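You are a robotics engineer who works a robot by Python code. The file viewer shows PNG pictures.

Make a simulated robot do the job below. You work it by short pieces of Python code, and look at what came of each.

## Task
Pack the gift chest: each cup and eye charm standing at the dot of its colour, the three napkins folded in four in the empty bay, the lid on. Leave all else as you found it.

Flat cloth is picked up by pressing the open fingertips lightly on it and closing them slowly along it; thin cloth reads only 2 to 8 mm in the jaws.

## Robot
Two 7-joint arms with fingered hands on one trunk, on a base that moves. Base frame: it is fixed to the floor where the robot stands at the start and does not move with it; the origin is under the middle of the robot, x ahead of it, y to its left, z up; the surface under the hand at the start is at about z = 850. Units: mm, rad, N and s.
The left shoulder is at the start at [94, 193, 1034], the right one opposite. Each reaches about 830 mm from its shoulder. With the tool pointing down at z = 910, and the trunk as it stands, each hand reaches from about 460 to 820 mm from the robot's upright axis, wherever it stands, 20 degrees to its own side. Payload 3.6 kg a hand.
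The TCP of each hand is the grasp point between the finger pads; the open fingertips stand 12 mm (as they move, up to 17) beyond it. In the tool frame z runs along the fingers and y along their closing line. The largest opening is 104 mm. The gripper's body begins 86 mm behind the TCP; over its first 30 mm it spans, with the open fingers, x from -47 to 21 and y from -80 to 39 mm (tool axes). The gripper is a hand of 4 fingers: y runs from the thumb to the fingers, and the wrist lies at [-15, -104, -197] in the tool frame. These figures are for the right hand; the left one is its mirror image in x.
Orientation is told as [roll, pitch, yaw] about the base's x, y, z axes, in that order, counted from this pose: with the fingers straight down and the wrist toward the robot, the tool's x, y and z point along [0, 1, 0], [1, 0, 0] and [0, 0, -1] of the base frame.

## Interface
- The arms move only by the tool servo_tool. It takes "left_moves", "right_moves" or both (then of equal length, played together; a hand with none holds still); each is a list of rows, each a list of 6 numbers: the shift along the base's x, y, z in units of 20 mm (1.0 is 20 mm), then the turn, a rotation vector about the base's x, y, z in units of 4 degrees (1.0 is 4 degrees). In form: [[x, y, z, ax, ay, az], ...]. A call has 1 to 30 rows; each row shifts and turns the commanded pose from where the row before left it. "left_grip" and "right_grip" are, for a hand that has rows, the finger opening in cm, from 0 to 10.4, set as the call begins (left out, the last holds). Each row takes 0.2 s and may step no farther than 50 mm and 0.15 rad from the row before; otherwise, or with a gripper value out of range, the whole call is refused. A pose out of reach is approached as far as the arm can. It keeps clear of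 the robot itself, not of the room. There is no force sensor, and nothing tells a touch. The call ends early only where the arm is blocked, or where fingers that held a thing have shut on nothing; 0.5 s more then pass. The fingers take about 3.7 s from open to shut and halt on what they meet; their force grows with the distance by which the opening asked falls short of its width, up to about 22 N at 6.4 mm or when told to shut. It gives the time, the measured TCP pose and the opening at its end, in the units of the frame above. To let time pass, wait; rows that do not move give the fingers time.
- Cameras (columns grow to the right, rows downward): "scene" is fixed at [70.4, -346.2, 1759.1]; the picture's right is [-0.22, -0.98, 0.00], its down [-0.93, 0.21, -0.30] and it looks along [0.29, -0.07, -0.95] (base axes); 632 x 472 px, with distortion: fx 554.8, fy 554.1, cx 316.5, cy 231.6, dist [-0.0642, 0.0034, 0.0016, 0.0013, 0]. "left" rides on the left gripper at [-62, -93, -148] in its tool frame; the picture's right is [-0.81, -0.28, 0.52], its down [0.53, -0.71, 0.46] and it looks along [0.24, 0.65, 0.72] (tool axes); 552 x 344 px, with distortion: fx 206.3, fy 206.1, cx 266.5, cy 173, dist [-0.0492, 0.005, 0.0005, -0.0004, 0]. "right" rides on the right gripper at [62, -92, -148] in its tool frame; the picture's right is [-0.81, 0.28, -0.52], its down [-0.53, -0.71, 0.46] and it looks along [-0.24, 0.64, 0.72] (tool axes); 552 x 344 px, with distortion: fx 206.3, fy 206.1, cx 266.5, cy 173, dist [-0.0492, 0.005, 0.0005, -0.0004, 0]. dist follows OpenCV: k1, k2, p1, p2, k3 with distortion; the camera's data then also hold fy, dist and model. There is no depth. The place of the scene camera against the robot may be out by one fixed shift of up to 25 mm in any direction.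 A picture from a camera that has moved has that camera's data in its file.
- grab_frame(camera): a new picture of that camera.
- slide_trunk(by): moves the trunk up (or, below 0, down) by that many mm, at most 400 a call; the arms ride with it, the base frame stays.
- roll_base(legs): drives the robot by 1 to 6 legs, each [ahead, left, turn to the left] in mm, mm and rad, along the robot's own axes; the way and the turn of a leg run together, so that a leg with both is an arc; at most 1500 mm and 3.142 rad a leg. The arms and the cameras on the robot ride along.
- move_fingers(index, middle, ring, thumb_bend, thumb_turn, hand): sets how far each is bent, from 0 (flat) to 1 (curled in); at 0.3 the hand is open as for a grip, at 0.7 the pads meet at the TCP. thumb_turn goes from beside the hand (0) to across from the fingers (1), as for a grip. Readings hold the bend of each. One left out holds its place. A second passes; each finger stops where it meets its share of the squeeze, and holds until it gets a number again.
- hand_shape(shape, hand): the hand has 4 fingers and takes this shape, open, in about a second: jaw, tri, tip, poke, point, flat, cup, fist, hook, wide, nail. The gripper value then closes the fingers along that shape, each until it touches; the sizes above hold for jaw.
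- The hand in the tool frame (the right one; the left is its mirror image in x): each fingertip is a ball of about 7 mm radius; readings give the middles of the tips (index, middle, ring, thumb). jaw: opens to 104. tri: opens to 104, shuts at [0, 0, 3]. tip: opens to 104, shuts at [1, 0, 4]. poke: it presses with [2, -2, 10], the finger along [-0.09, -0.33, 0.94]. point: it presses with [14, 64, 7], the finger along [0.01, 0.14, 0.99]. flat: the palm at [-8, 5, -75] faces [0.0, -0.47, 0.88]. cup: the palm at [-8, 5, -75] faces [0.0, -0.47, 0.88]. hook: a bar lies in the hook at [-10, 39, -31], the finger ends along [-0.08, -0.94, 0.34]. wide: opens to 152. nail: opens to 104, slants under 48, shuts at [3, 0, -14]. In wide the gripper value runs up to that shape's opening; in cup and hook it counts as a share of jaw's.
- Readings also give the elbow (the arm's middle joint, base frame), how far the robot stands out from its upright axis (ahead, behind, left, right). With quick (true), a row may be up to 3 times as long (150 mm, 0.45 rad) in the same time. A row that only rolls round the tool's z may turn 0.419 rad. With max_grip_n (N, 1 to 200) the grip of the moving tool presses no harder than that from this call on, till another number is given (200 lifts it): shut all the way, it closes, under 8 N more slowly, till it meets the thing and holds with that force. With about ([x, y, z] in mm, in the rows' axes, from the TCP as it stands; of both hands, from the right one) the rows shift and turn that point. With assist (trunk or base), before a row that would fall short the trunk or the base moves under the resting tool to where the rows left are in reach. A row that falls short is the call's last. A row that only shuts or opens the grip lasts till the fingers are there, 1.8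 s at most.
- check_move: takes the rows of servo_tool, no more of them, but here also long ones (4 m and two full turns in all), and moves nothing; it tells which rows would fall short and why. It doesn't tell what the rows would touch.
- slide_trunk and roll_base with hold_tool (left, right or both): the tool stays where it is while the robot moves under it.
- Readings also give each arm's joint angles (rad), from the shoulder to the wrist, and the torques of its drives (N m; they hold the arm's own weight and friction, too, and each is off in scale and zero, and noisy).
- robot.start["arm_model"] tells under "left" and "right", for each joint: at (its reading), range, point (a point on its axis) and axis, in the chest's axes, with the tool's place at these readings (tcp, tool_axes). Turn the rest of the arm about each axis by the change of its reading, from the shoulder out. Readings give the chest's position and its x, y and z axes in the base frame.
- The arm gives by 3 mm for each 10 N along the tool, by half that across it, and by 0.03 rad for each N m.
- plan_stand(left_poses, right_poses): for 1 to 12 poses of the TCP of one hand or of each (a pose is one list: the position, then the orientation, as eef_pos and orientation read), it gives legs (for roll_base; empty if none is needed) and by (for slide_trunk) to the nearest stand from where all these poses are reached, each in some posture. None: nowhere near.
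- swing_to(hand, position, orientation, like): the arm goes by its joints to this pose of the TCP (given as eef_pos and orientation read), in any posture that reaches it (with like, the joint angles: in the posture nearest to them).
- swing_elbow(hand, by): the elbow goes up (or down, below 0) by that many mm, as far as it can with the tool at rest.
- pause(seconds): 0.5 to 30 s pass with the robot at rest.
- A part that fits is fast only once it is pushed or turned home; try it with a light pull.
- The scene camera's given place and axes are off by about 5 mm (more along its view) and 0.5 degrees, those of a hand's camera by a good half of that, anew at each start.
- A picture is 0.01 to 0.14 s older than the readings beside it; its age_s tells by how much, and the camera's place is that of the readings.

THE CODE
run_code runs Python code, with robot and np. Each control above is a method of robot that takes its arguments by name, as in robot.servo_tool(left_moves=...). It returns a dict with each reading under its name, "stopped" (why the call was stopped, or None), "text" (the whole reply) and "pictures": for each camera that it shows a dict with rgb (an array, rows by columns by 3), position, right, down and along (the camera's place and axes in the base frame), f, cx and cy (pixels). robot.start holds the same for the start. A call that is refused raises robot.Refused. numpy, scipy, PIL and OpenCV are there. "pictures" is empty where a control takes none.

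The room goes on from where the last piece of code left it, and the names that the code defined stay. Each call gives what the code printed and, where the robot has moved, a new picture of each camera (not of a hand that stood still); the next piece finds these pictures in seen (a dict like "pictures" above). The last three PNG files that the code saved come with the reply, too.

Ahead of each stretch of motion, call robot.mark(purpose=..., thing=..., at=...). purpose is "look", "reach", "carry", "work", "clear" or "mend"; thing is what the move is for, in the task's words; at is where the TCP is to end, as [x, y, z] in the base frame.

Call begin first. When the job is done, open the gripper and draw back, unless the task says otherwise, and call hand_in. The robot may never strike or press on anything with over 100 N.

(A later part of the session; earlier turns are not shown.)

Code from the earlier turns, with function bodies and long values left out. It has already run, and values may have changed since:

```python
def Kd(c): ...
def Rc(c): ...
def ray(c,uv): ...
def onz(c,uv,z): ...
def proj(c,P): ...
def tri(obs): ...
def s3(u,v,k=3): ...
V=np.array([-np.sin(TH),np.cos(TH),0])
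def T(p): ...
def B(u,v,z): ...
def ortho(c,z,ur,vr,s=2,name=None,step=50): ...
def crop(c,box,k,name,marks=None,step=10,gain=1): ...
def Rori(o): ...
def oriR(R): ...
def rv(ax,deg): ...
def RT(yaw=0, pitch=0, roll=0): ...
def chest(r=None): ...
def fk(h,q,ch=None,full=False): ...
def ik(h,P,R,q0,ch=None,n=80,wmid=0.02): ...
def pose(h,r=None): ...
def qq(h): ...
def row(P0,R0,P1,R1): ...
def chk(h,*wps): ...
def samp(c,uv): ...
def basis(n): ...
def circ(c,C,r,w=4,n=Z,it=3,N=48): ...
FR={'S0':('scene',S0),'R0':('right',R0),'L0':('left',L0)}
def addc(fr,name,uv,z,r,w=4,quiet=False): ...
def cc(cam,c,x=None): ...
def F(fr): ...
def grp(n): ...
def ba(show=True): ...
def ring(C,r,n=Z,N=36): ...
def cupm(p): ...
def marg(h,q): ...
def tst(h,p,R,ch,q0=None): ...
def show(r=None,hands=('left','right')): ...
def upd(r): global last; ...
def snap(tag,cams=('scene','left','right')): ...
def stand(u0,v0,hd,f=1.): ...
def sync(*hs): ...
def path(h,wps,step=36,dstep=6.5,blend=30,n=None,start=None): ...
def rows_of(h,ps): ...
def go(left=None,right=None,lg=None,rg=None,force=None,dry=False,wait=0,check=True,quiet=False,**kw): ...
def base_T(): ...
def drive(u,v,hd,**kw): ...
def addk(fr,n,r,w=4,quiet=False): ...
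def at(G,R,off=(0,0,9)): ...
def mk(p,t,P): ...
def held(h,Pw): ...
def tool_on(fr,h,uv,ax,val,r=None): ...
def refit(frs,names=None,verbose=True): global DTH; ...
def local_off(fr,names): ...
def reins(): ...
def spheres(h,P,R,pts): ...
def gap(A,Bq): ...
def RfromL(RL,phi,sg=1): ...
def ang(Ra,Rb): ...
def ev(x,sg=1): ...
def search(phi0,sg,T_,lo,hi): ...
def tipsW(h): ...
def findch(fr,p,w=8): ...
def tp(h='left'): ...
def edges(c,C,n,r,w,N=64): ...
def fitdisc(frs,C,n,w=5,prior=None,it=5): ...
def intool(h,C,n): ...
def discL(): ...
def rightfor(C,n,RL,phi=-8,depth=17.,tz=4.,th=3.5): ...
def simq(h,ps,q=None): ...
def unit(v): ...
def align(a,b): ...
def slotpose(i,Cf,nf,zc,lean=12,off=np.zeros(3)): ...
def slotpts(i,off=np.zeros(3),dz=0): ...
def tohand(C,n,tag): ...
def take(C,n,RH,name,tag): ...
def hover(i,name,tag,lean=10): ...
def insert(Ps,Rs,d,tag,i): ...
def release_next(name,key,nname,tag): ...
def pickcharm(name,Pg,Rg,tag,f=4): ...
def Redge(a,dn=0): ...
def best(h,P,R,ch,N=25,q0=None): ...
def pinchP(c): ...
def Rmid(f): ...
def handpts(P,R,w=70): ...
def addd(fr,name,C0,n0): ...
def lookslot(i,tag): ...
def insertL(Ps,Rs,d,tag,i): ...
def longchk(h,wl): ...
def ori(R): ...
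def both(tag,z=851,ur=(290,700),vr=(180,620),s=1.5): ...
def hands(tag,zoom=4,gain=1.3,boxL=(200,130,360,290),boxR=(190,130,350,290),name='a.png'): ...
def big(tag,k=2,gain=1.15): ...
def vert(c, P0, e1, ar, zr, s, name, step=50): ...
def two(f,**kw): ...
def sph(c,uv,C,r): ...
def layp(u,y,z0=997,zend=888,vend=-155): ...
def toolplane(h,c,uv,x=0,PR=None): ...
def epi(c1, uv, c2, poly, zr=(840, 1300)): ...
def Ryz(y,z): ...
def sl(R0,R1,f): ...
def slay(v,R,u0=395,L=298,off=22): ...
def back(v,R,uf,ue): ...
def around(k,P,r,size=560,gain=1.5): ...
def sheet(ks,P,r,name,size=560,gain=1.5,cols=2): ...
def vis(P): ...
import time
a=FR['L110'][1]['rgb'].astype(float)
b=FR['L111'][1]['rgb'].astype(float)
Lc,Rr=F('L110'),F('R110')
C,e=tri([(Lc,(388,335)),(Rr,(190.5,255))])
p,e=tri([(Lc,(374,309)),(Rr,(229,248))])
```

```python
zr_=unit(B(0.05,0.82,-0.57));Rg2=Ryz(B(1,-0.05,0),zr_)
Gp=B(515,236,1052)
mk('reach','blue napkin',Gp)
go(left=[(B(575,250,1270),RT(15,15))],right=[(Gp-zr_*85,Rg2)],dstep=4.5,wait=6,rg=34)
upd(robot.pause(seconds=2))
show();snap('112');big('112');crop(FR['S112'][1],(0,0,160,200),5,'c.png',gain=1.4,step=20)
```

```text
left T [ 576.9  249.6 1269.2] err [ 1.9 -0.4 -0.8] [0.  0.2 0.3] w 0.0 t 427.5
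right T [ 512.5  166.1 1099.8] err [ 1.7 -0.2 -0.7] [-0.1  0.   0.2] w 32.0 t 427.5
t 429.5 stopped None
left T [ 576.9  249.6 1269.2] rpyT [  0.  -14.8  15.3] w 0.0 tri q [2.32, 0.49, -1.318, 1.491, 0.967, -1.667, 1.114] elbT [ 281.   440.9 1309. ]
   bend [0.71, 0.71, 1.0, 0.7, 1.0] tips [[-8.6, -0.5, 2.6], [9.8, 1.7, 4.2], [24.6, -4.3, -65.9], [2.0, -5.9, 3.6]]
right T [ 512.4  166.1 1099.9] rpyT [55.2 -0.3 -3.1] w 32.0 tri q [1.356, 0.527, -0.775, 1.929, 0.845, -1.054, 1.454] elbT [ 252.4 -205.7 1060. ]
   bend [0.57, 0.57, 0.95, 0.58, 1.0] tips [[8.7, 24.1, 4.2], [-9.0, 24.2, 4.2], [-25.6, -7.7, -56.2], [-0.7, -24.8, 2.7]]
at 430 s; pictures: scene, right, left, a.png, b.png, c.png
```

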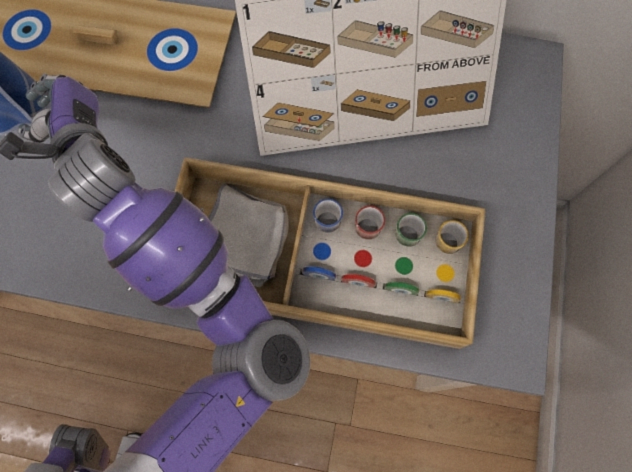

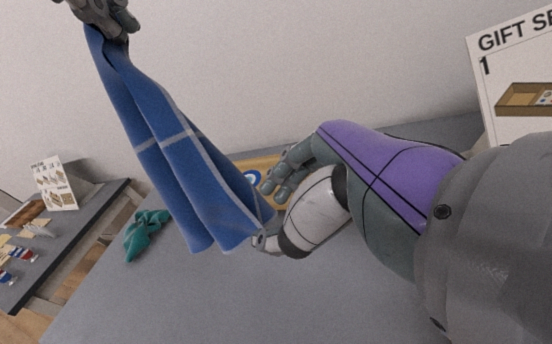

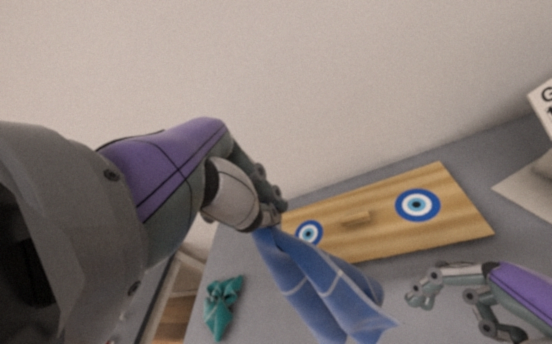

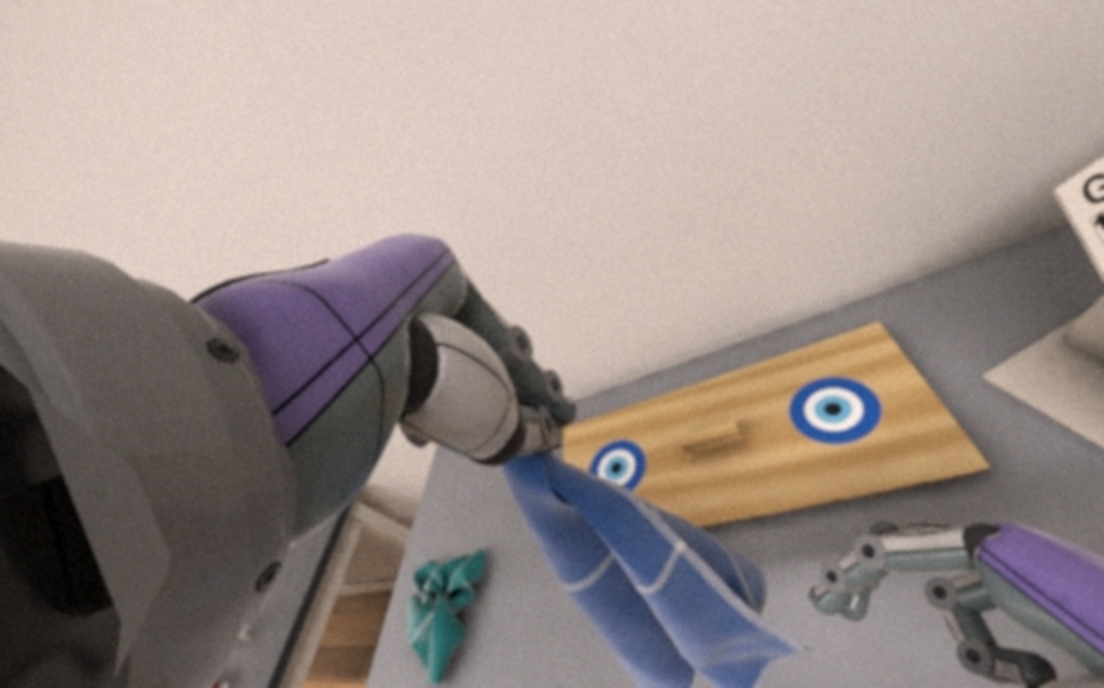

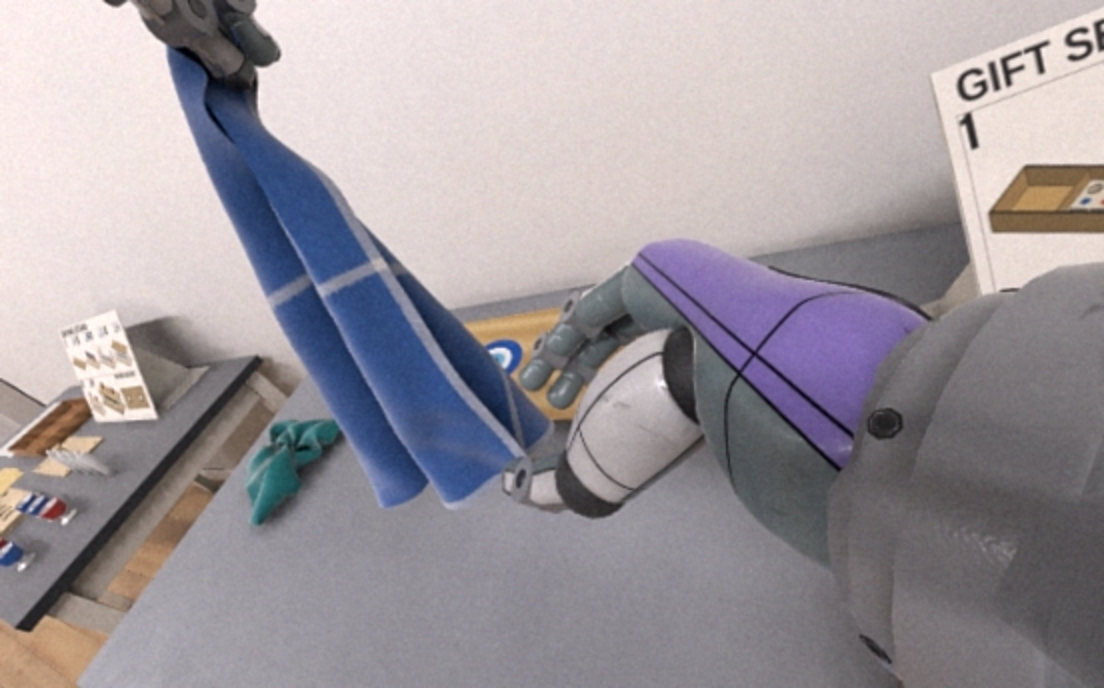

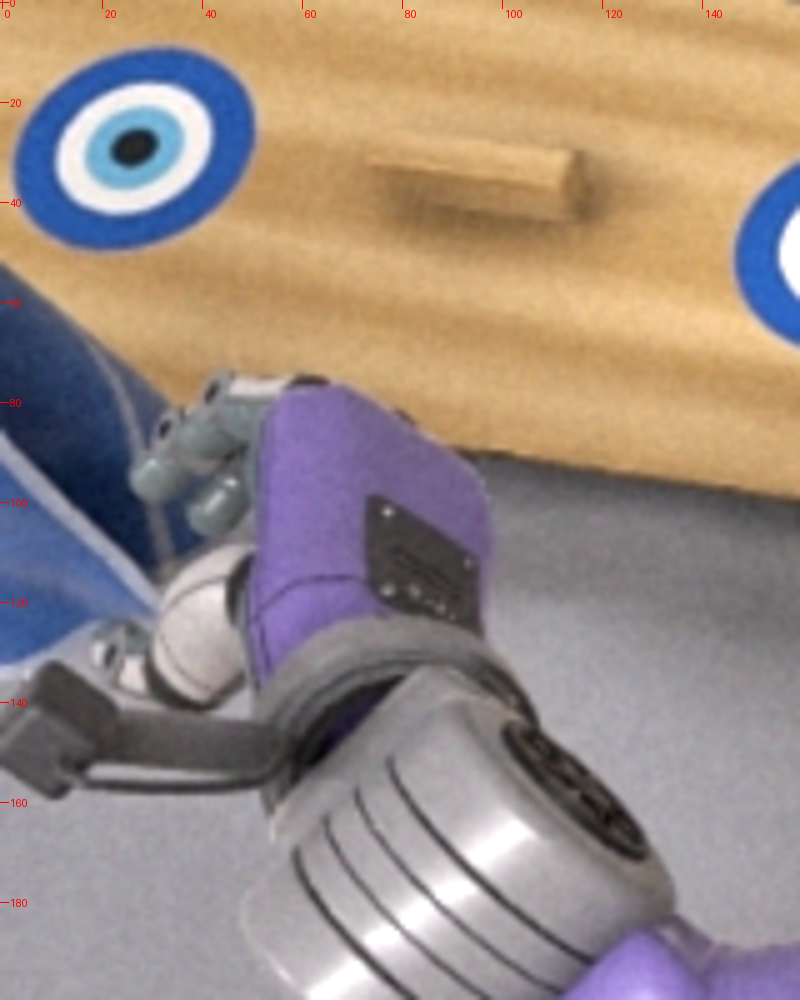

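```python
Lc,Rr,S=F('L112'),F('R112'),F('S112')
print(T(onz(Lc,(402,325),1037)),proj(Rr,onz(Lc,(402,325),1037)),proj(S,onz(Lc,(402,325),1037)))
for uv in ((392,319),(380,311),(365,298)):
    P,e,q=epi(Lc,uv,S,[(40,129),(30,121),(20,109),(10,98),(0,87)],zr=(1000,1200));print('up',T(P),e,q)
for uv in ((390,328),(382,333),(378,341)):
    P,e,q=epi(Lc,uv,Rr,[(268,234),(250,238),(238,247),(225,254)],zr=(980,1100));print('bottom',T(P),e,q)
crop(FR['L112'][1],(320,250,460,344),8,'a.png',gain=1.5)
```

```text
[ 526.6  198.6 1037. ] [265.5 233.2] [ 34. 123.]
up [ 529.7  205.3 1059.1] 0.0 [ 23.4 113. ]
up [ 537.   215.2 1069.4] 0.0 [ 15.4 104. ]
up [ 544.2  222.4 1103.1] 1.1 [ 0.6 86.1]
bottom [ 525.   214.7 1031. ] 0.1 [255.3 236.7]
bottom [ 520.1  226.5 1029.2] 0.2 [246.6 240.8]
bottom [ 511.2  233.3 1031.4] 0.1 [239.  246.3]
at 430 s; pictures: a.png
```

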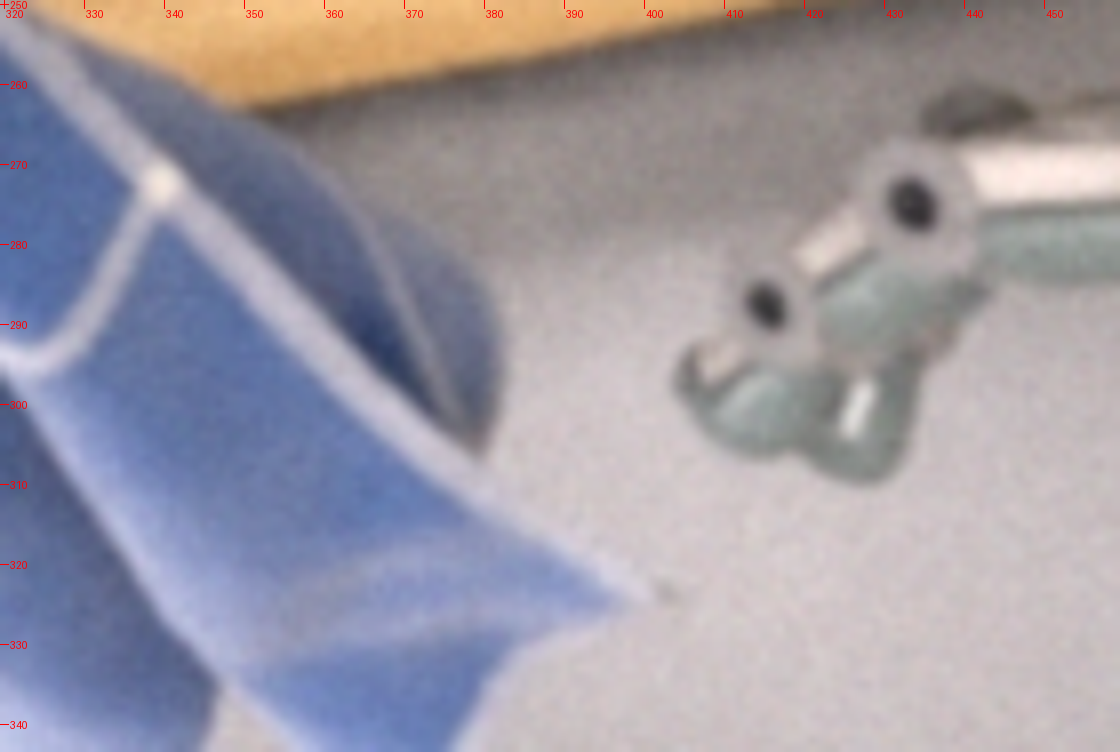

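```python
G=B(524,216,1049)
mk('reach','blue napkin',G)
go(right=[(G-zr_*40,Rg2),(G,Rg2)],step=18,rg=28)
snap('113')
go(right=[],rg=0,force=16,wait=6)
show();snap('114')
crop(FR['R113'][1],(190,140,330,270),6,'a.png',gain=1.4);crop(FR['R114'][1],(190,140,330,270),6,'b.png',gain=1.4)
crop(FR['L114'][1],(300,240,450,344),7,'c.png',gain=1.5)
```

```text
right T [ 525.7  216.2 1048.8] err [ 1.7  0.2 -0.2] [-0.1  0.   0.3] w 27.6 t 431.5
right T [ 525.7  216.2 1048.8] err [ 1.7  0.2 -0.2] [-0.1  0.   0.3] w 0.0 t 434.6
t 434.6 stopped None
left T [ 576.9  249.6 1269.1] rpyT [  0.  -14.8  15.3] w 0.0 tri q [2.321, 0.49, -1.316, 1.491, 0.967, -1.667, 1.112] elbT [ 281.   440.9 1309. ]
   bend [0.71, 0.71, 1.0, 0.7, 1.0] tips [[-8.6, -0.5, 2.6], [9.8, 1.7, 4.2], [24.6, -4.3, -65.9], [2.0, -5.9, 3.6]]
right T [ 525.7  216.2 1048.8] rpyT [55.2 -0.3 -3. ] w 0.0 tri q [1.309, 0.394, -0.864, 1.798, 0.689, -0.96, 1.464] elbT [ 256.9 -165.6 1036. ]
   bend [0.68, 0.71, 1.0, 0.7, 1.0] tips [[10.6, 2.7, 3.0], [-11.8, 0.6, 3.0], [-24.9, -3.6, -65.4], [-0.1, -2.9, 2.6]]
at 435 s; pictures: scene, right, a.png, b.png, c.png
```

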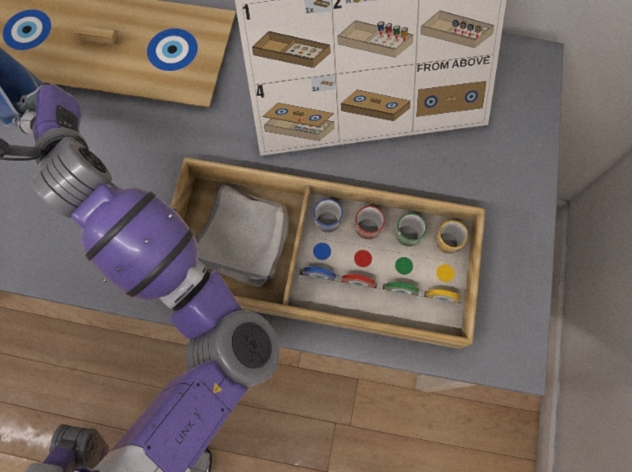

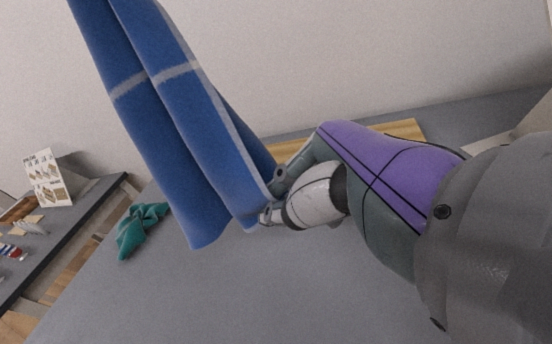

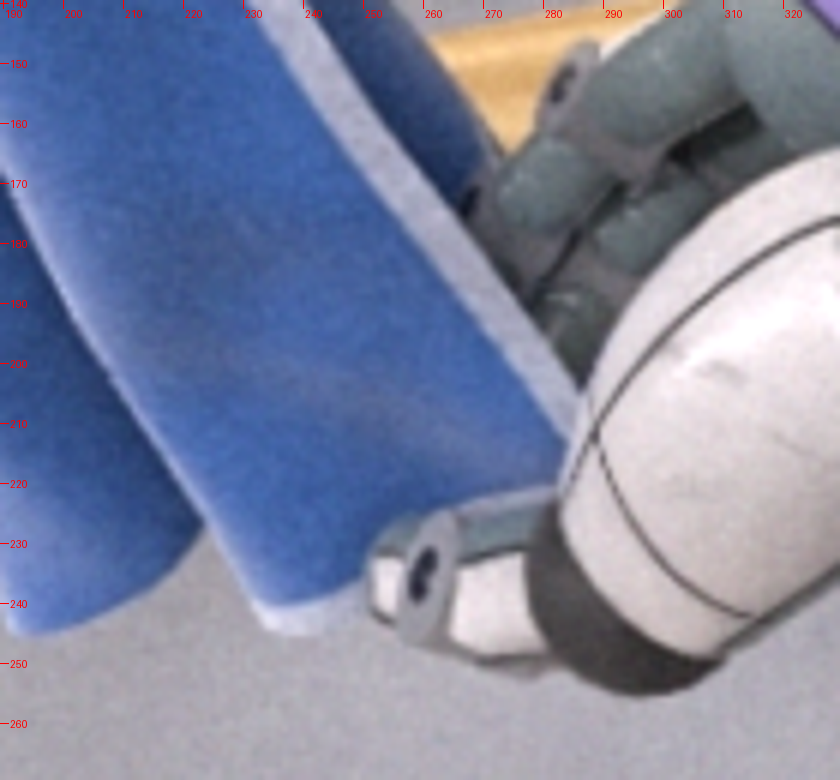

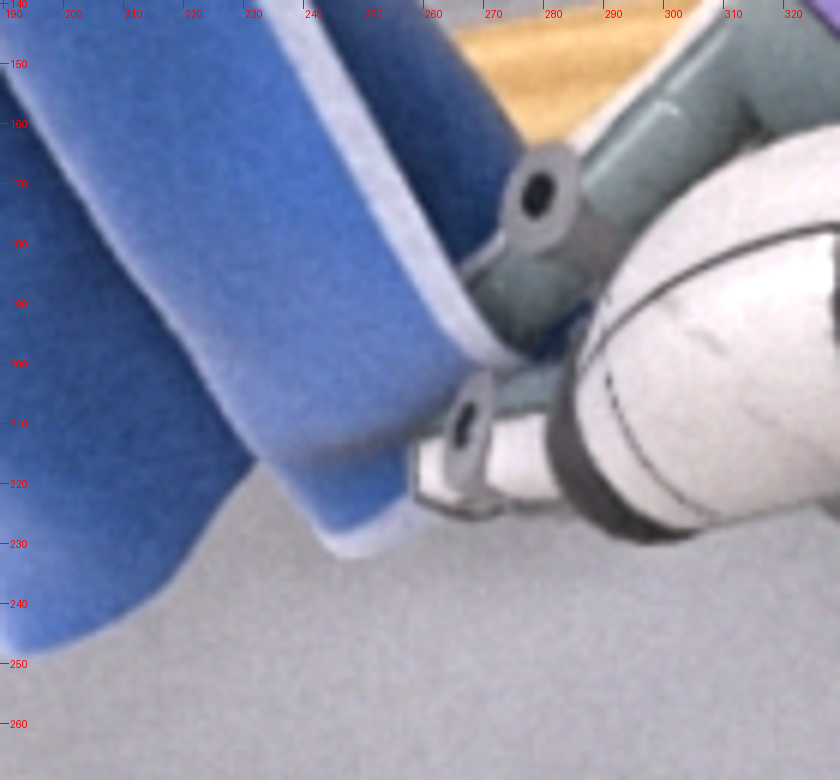

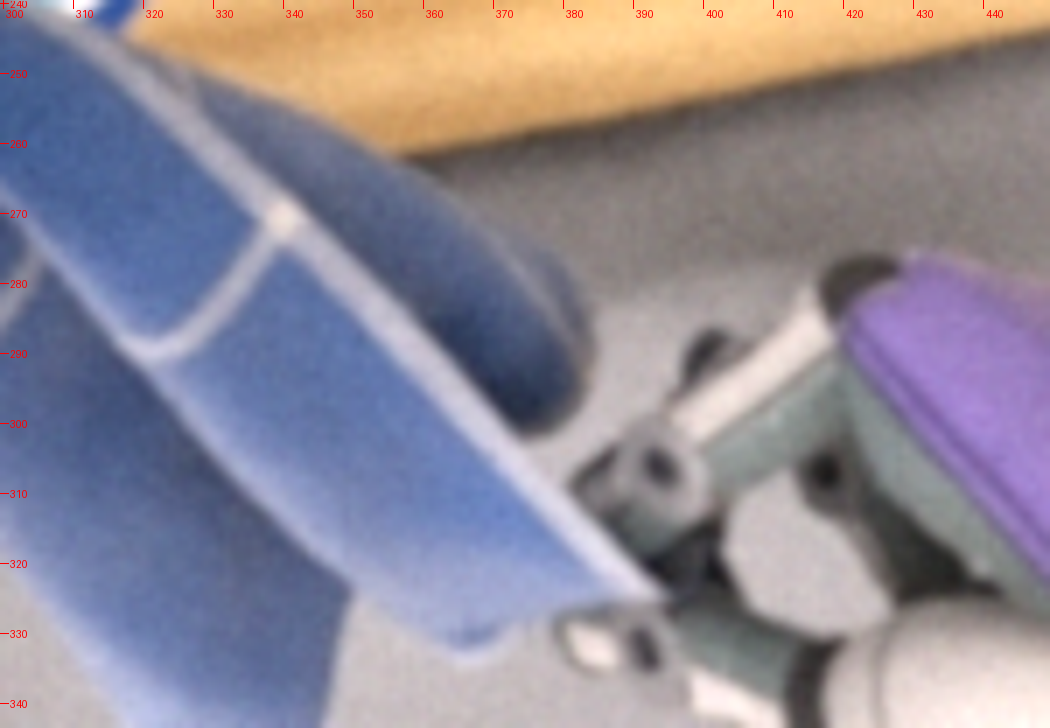

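```python
mk('work','blue napkin',B(480,120,1190))
RL1=RT(10,12);RR1=RT(0,10)
wl=[(B(545,295,1240),RT(14,14)),(B(505,328,1210),RL1),(B(480,340,1190),RL1)]
wr=[(B(512,165,1075),sl(Rg2,RR1,.3)),(B(492,128,1140),sl(Rg2,RR1,.75)),(B(480,120,1190),RR1)]
pl=path('left',wl,n=12);pr=path('right',wr,n=12);print([round(np.linalg.norm(a[0]-b[0])) for a,b in zip(pl,pr)])
go(left=wl,right=wr,n=12,wait=4)
show();snap('115');big('115');crop(FR['S115'][1],(0,40,200,240),4,'c.png',gain=1.3,step=20)
```

```text
[224, 217, 213, 210, 206, 203, 204, 206, 209, 213, 217, 220]
left T [ 481.9  339.6 1189.6] err [ 1.9 -0.4 -0.4] [0.1 0.4 0.2] w 0.0 t 438.3
right T [ 481.6  120.4 1189.6] err [ 1.6  0.4 -0.4] [-0.1  0.   0.1] w 0.0 t 438.3
t 438.3 stopped None
left T [ 481.9  339.6 1189.6] rpyT [  0.  -11.6  10.2] w 0.0 tri q [2.182, 0.974, -1.269, 2.049, 1.075, -1.62, 1.145] elbT [ 203.   560.7 1255. ]
   bend [0.71, 0.71, 1.0, 0.7, 1.0] tips [[-8.6, -0.5, 2.6], [9.8, 1.7, 4.2], [24.6, -4.3, -65.9], [2.0, -5.9, 3.6]]
right T [ 481.6  120.4 1189.6] rpyT [ -0.1 -10.    0.1] w 0.0 tri q [2.063, 0.372, -1.131, 1.868, 0.916, -1.848, 1.248] elbT [ 314. -154. 1242.]
   bend [0.66, 0.72, 1.0, 0.7, 1.0] tips [[10.3, 5.2, 5.0], [-7.8, 0.9, 3.3], [-24.9, -3.6, -65.4], [1.6, -0.8, 2.6]]
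at 439 s; pictures: scene, right, left, a.png, b.png, c.png
```

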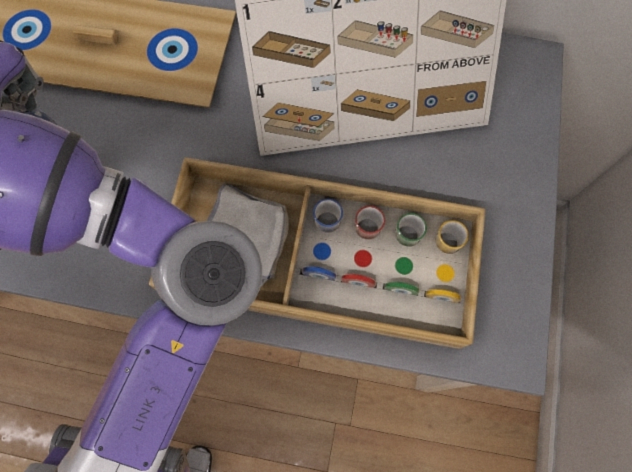

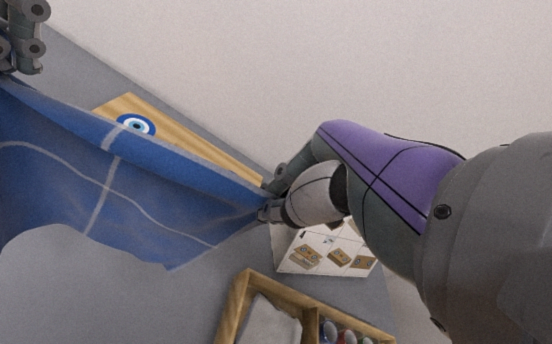

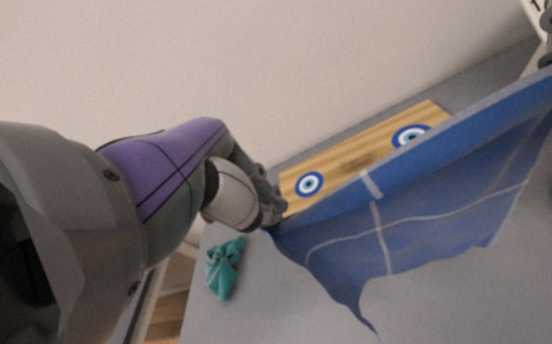

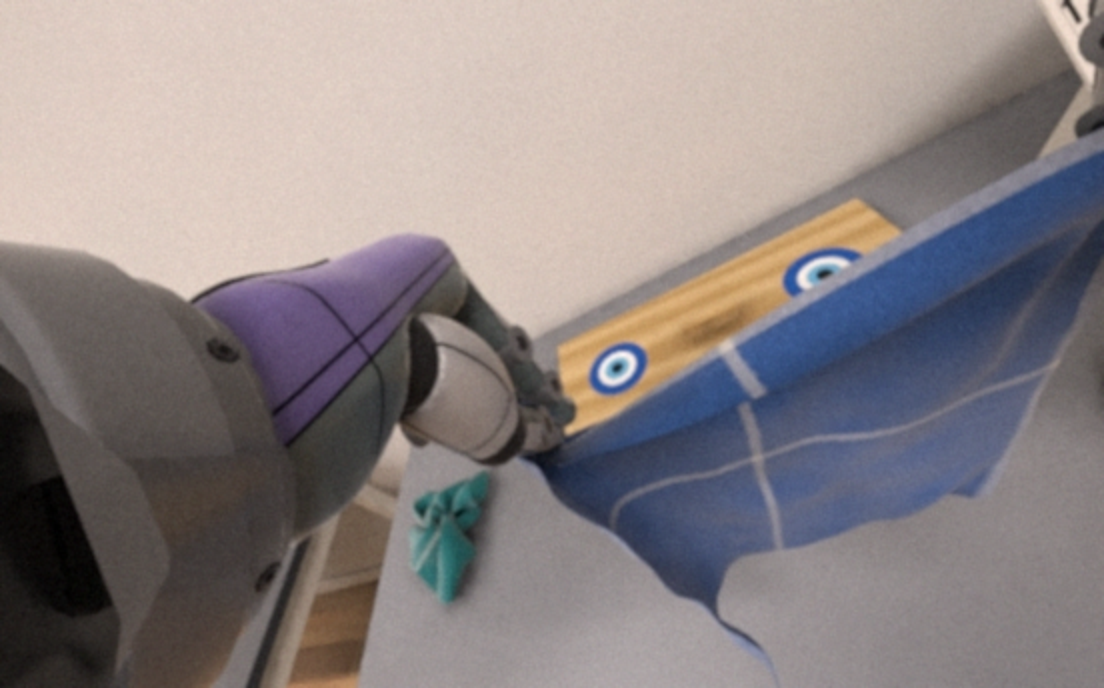

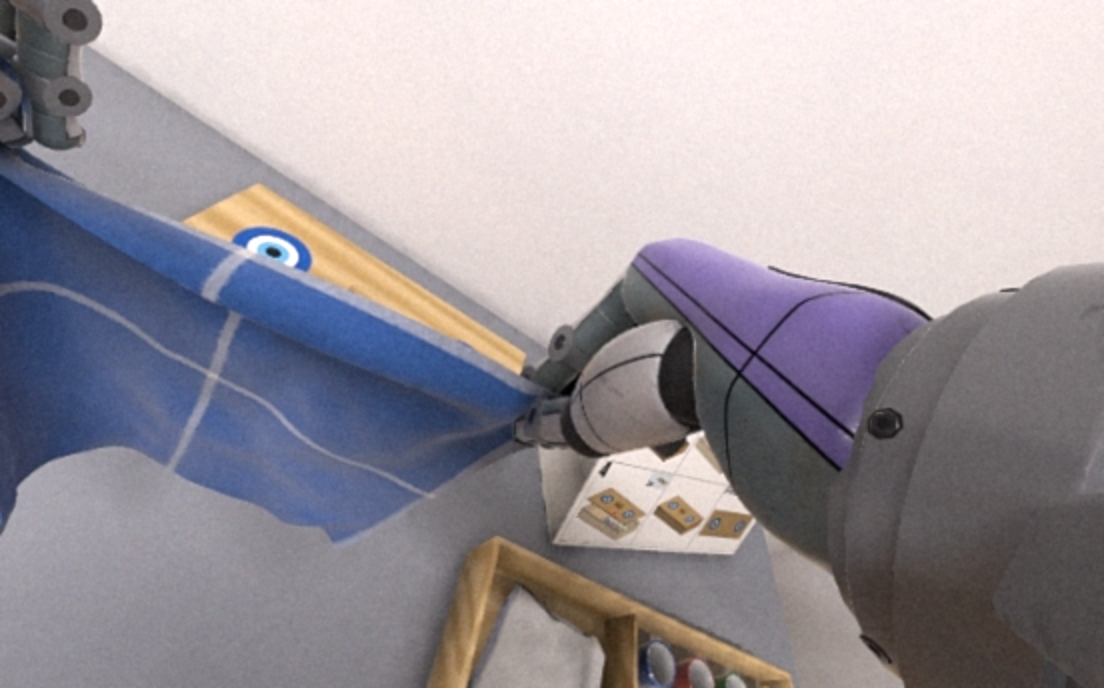

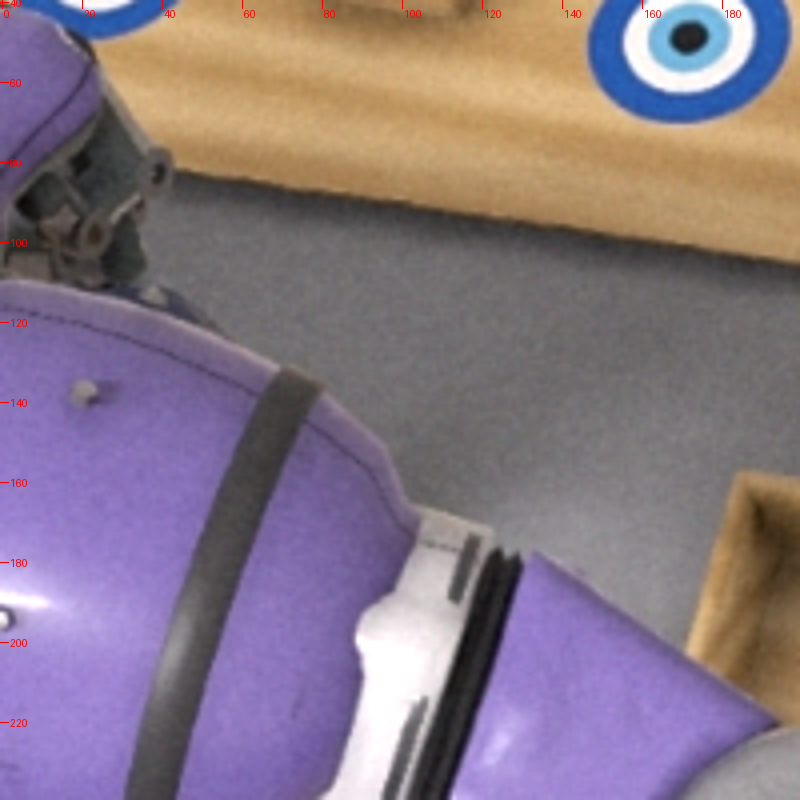

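```python
RLs,RRs=RT(-55,10),RT(0,10)
mk('work','blue napkin',B(400,340,1172))
go(left=[(B(400,341,1172),RLs)],right=[(B(400,118,1172),RRs)],dstep=5,wait=4)
show();snap('116');big('116');crop(FR['S116'][1],(0,100,200,300),4,'c.png',gain=1.3,step=20)
```

```text
left T [ 401.2  338.5 1171.6] err [ 1.2 -2.5 -0.4] [0.  0.  0.1] w 0.0 t 442.9
right T [ 400.8  120.  1171.4] err [ 0.8  2.  -0.6] [ 0.1 -0.   0.2] w 0.0 t 442.9
t 442.9 stopped None
left T [ 401.2  338.5 1171.6] rpyT [  0.  -10.  -54.9] w 0.0 tri q [1.99, 1.286, -1.094, 1.977, 1.95, -1.199, -0.227] elbT [ 121.5  610.5 1223. ]
   bend [0.71, 0.71, 1.0, 0.7, 1.0] tips [[-8.6, -0.5, 2.6], [9.7, 3.5, 4.0], [24.6, -4.3, -65.9], [0.8, -5.1, 2.8]]
right T [ 400.8  120.  1171.4] rpyT [  0.1 -10.    0.2] w 0.0 tri q [2.313, 0.468, -1.386, 2.168, 1.168, -1.773, 1.621] elbT [ 290.6 -180.4 1306. ]
   bend [0.65, 0.72, 1.0, 0.7, 1.0] tips [[11.4, 6.3, 5.3], [-7.8, 0.9, 3.3], [-24.9, -3.6, -65.4], [1.6, -0.8, 2.6]]
at 443 s; pictures: scene, right, left, a.png, b.png, c.png
```

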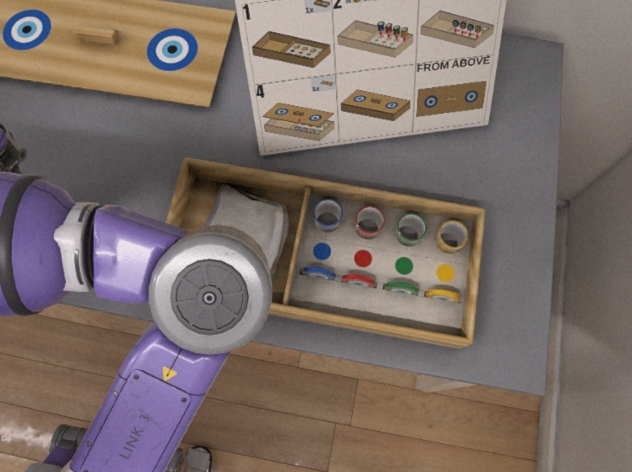

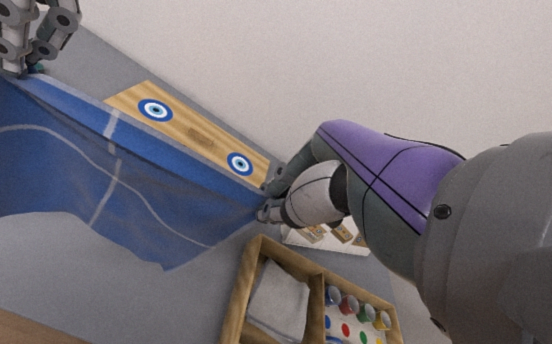

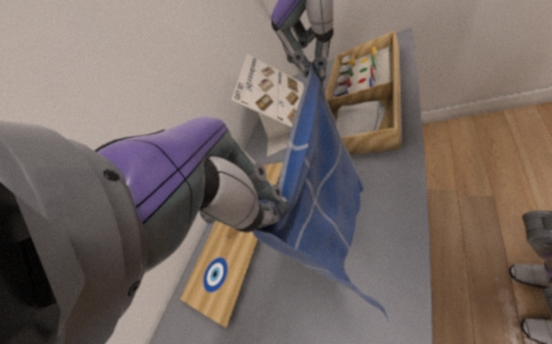

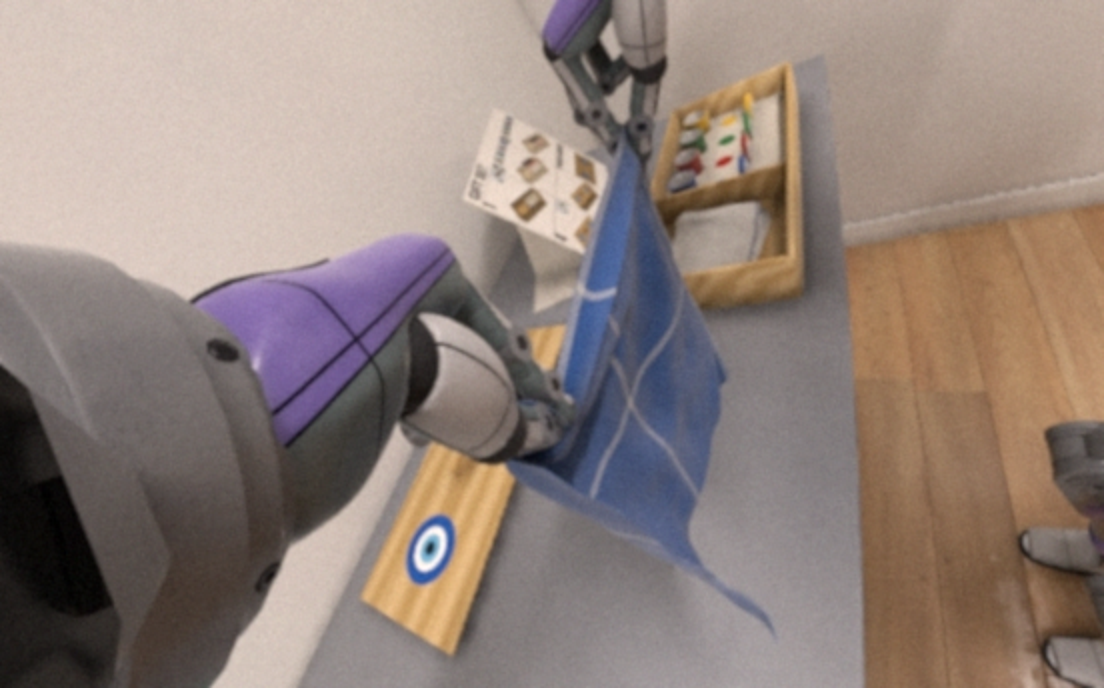

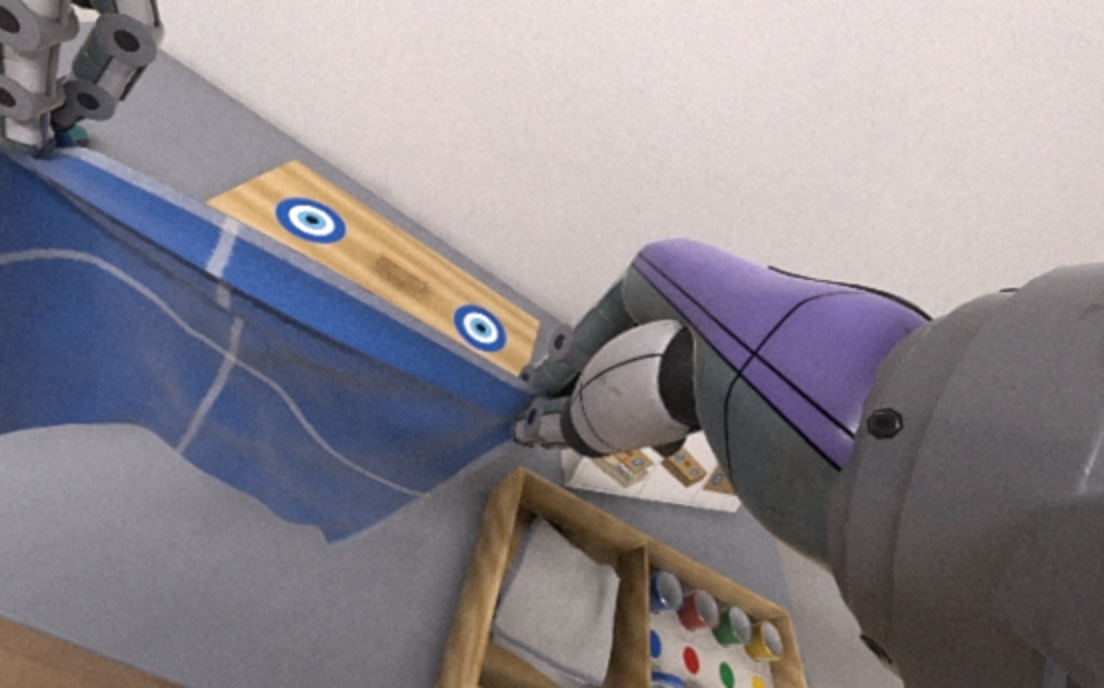

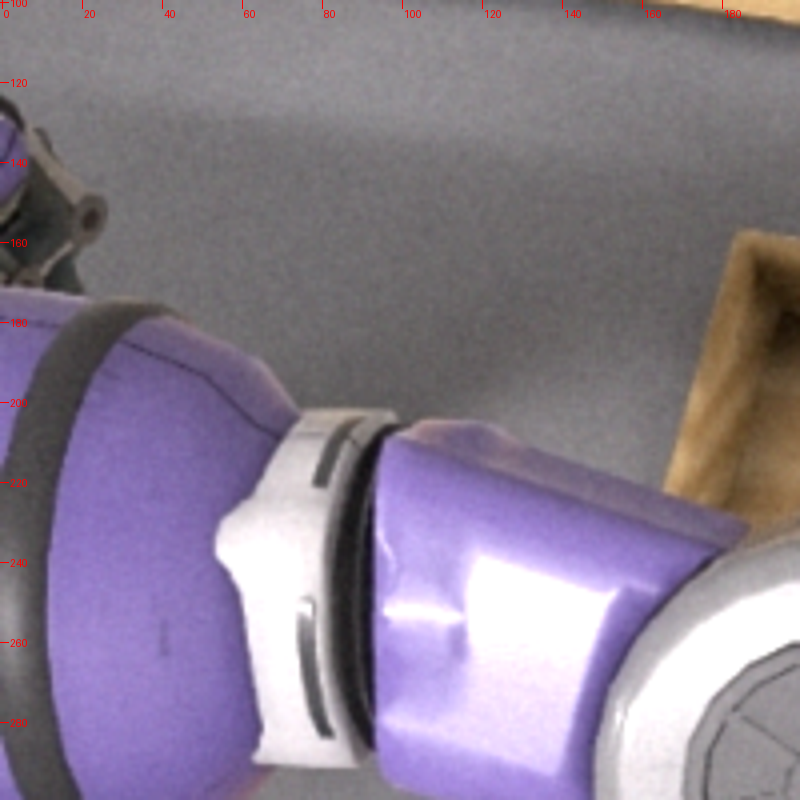

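```python
Lc,Rr=F('L116'),F('R116')
for nme,a,b in (('top',(290,146.5),(115,112)),('centre',(315,202),(115,179)),('bottom',(349.5,247),(90,226)),('BR',(362.5,190),(165,272)),('rightmid',(342,144),(211,248))):
    p,e=tri([(Lc,a),(Rr,b)]);print(nme,T(p),e)
print([T(onz(Lc,(388,320),z)) for z in (890,910,930)])
```

```text
top [ 404.   264.2 1173.4] [0.6, 0.9]
centre [ 426.4  267.4 1055.6] [0.1, 0.2]
bottom [414.6 285.9 921.6] [0.3, 0.4]
BR [410.2 150.6 897.8] [0.3, 0.4]
rightmid [ 421.6  120.7 1019.8] [1.2, 1.6]
[array([351.3, 380.4, 890. ]), array([348. , 381.4, 910. ]), array([344.7, 382.5, 930. ])]
at 443 s; pictures: none, as the robot has not moved
```

```python
mk('work','blue napkin',B(640,118,867))
wl=[(B(358,333,1118),RLs),(B(362,333,1095),RLs),(B(560,333,895),RT(-50,5)),(B(598,333,869),RT(-50,0))]
wr=[(B(362,118,1162),RRs),(B(366,118,1138),RRs),(B(602,118,900),RT(0,5)),(B(640,118,867),RT(0,0))]
pl=path('left',wl,n=24,step=20,blend=15);pr=path('right',wr,n=24,step=20,blend=15);print([round(np.linalg.norm(a[0]-b[0])) for a,b in zip(pl,pr)])
go(left=wl,right=wr,n=24,step=20,blend=15,dry=True)
```

```text
[222, 221, 219, 216, 217, 218, 218, 218, 218, 218, 218, 218, 218, 218, 218, 219, 219, 219, 219, 219, 219, 219, 219, 219]
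24 rows: every row is in reach
left fingertips at the last pose, as now bent (base frame): [[674.0, 65.0, 865.0], [693.0, 68.0, 865.0], [705.0, 78.0, 935.0], [682.0, 73.0, 866.0]]
right fingertips at the last pose, as now bent (base frame): [[645.0, -139.0, 862.0], [633.0, -154.0, 864.0], [621.0, -168.0, 933.0], [635.0, -144.0, 864.0]]
at 443 s; pictures: scene
```

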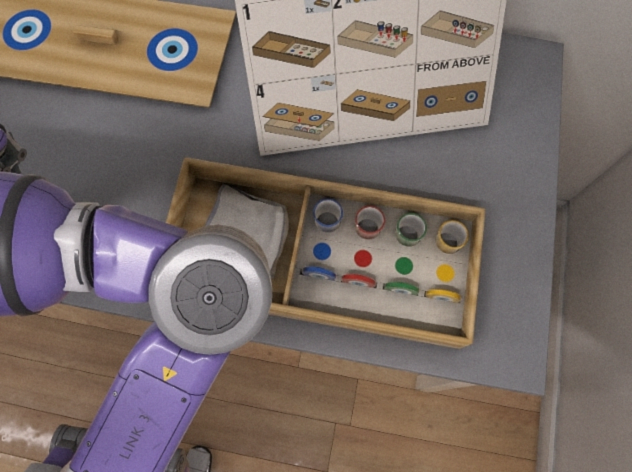

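```python
wl=[(w[0]-3*V,w[1]) for w in wl]
go(left=wl,right=wr,n=24,step=20,blend=15)
snap('117');both('117',z=853,ur=(320,700),vr=(40,460),s=2);crop(FR['S117'][1],(0,80,200,290),4,'c.png',gain=1.3,step=20)
```

```text
left T [599.6 327.7 869.6] err [ 1.6 -2.3  0.6] [-0.3  0.  -0.1] w 0.0 t 448.5
right T [639.9 118.8 867.6] err [-0.1  0.8  0.6] [ 0.  -0.2  0.3] w 0.0 t 448.5
at 449 s; pictures: scene, right, left, a.png, b.png, c.png
```

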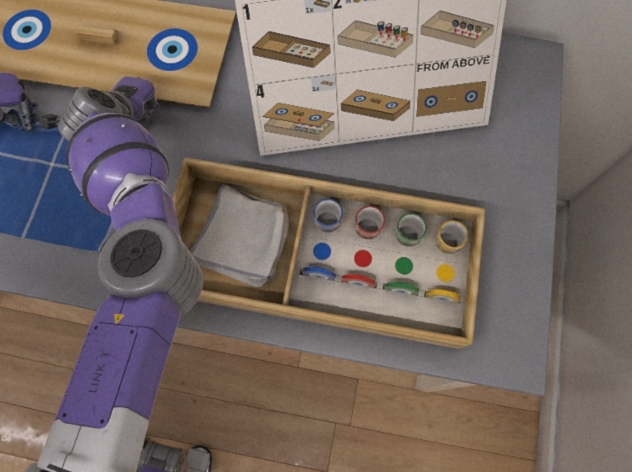

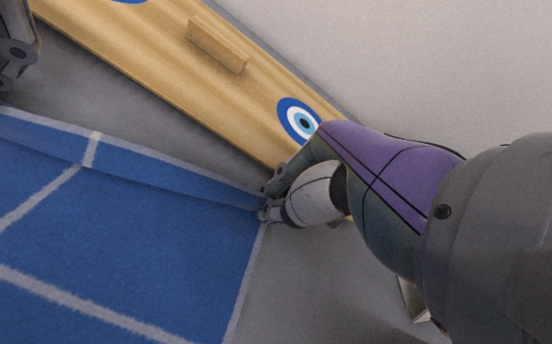

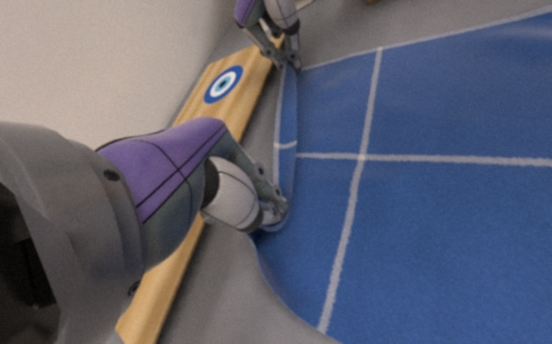

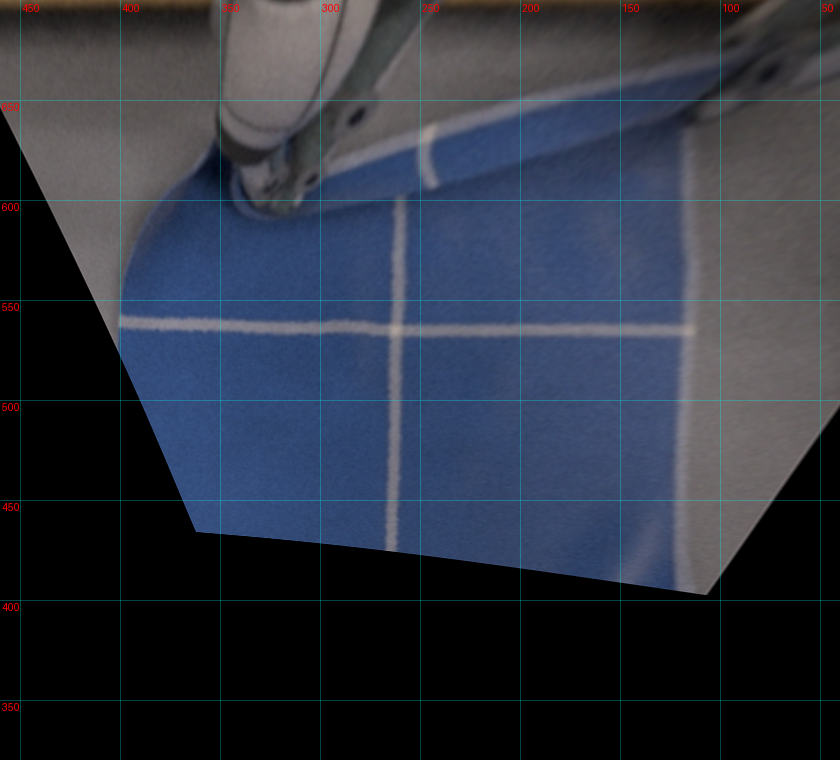

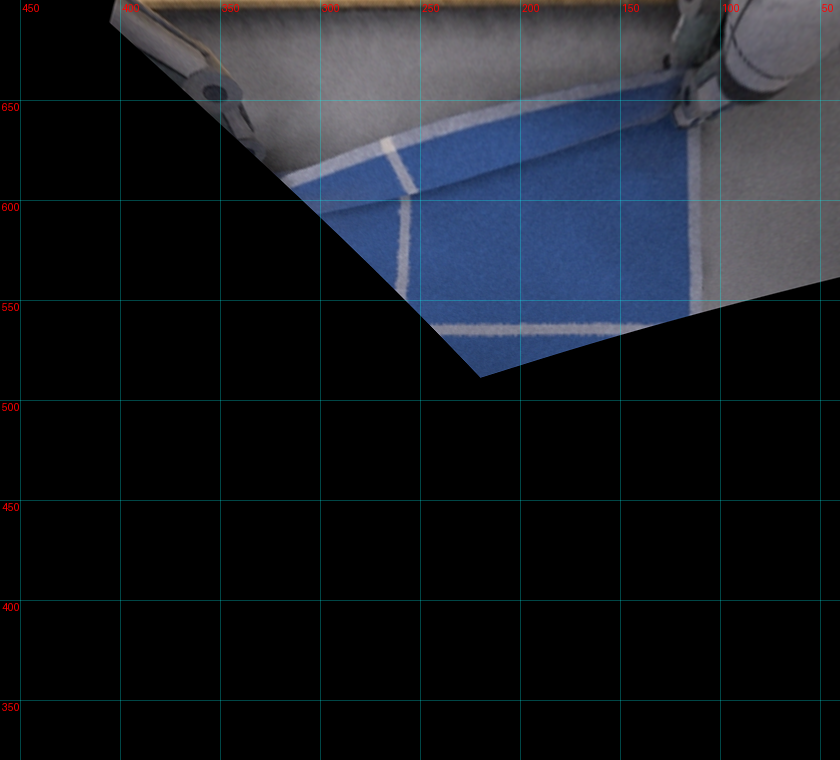

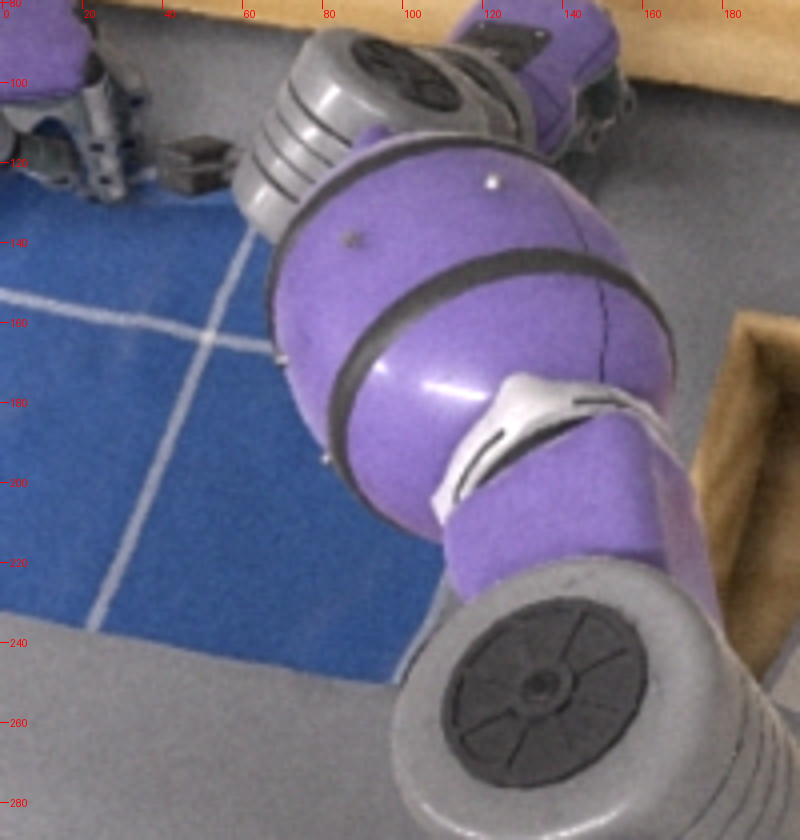

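```python
mk('clear','blue napkin',B(600,335,915))
go(left=[(B(603,332,874),RT(-50))],right=[(B(645,116,871),RT(0))],lg=30,rg=24,n=3,wait=3)
mk('reach','blue napkin',B(529,382,861))
go(left=[(B(604,336,915),RT(-48)),(B(540,378,925),RT(-8)),(B(529,382,895),RT(0),20)],right=[(B(646,114,912),RT(0)),(B(545,130,925),RT(0)),(B(529,133,895),RT(0),20)],lg=45,rg=45)
snap('118');both('118',z=853,ur=(400,720),vr=(60,460),s=2.2)
```

```text
left T [604.6 331.8 873.7] err [ 1.6 -0.2 -0.3] [ 0. -0.  0.] w 30.6 t 449.9
right T [645.9 115.4 870.9] err [ 0.9 -0.6 -0.1] [-0.1 -0.2  0.3] w 23.7 t 449.9
left T [530.  381.  894.9] err [ 1.  -1.  -0.1] [-0.2  0.1  0. ] w 44.2 t 452.5
right T [529.9 132.2 894.7] err [ 0.9 -0.8 -0.3] [-0.2  0.1  0.2] w 43.5 t 452.5
at 452 s; pictures: scene, right, left, a.png, b.png
```

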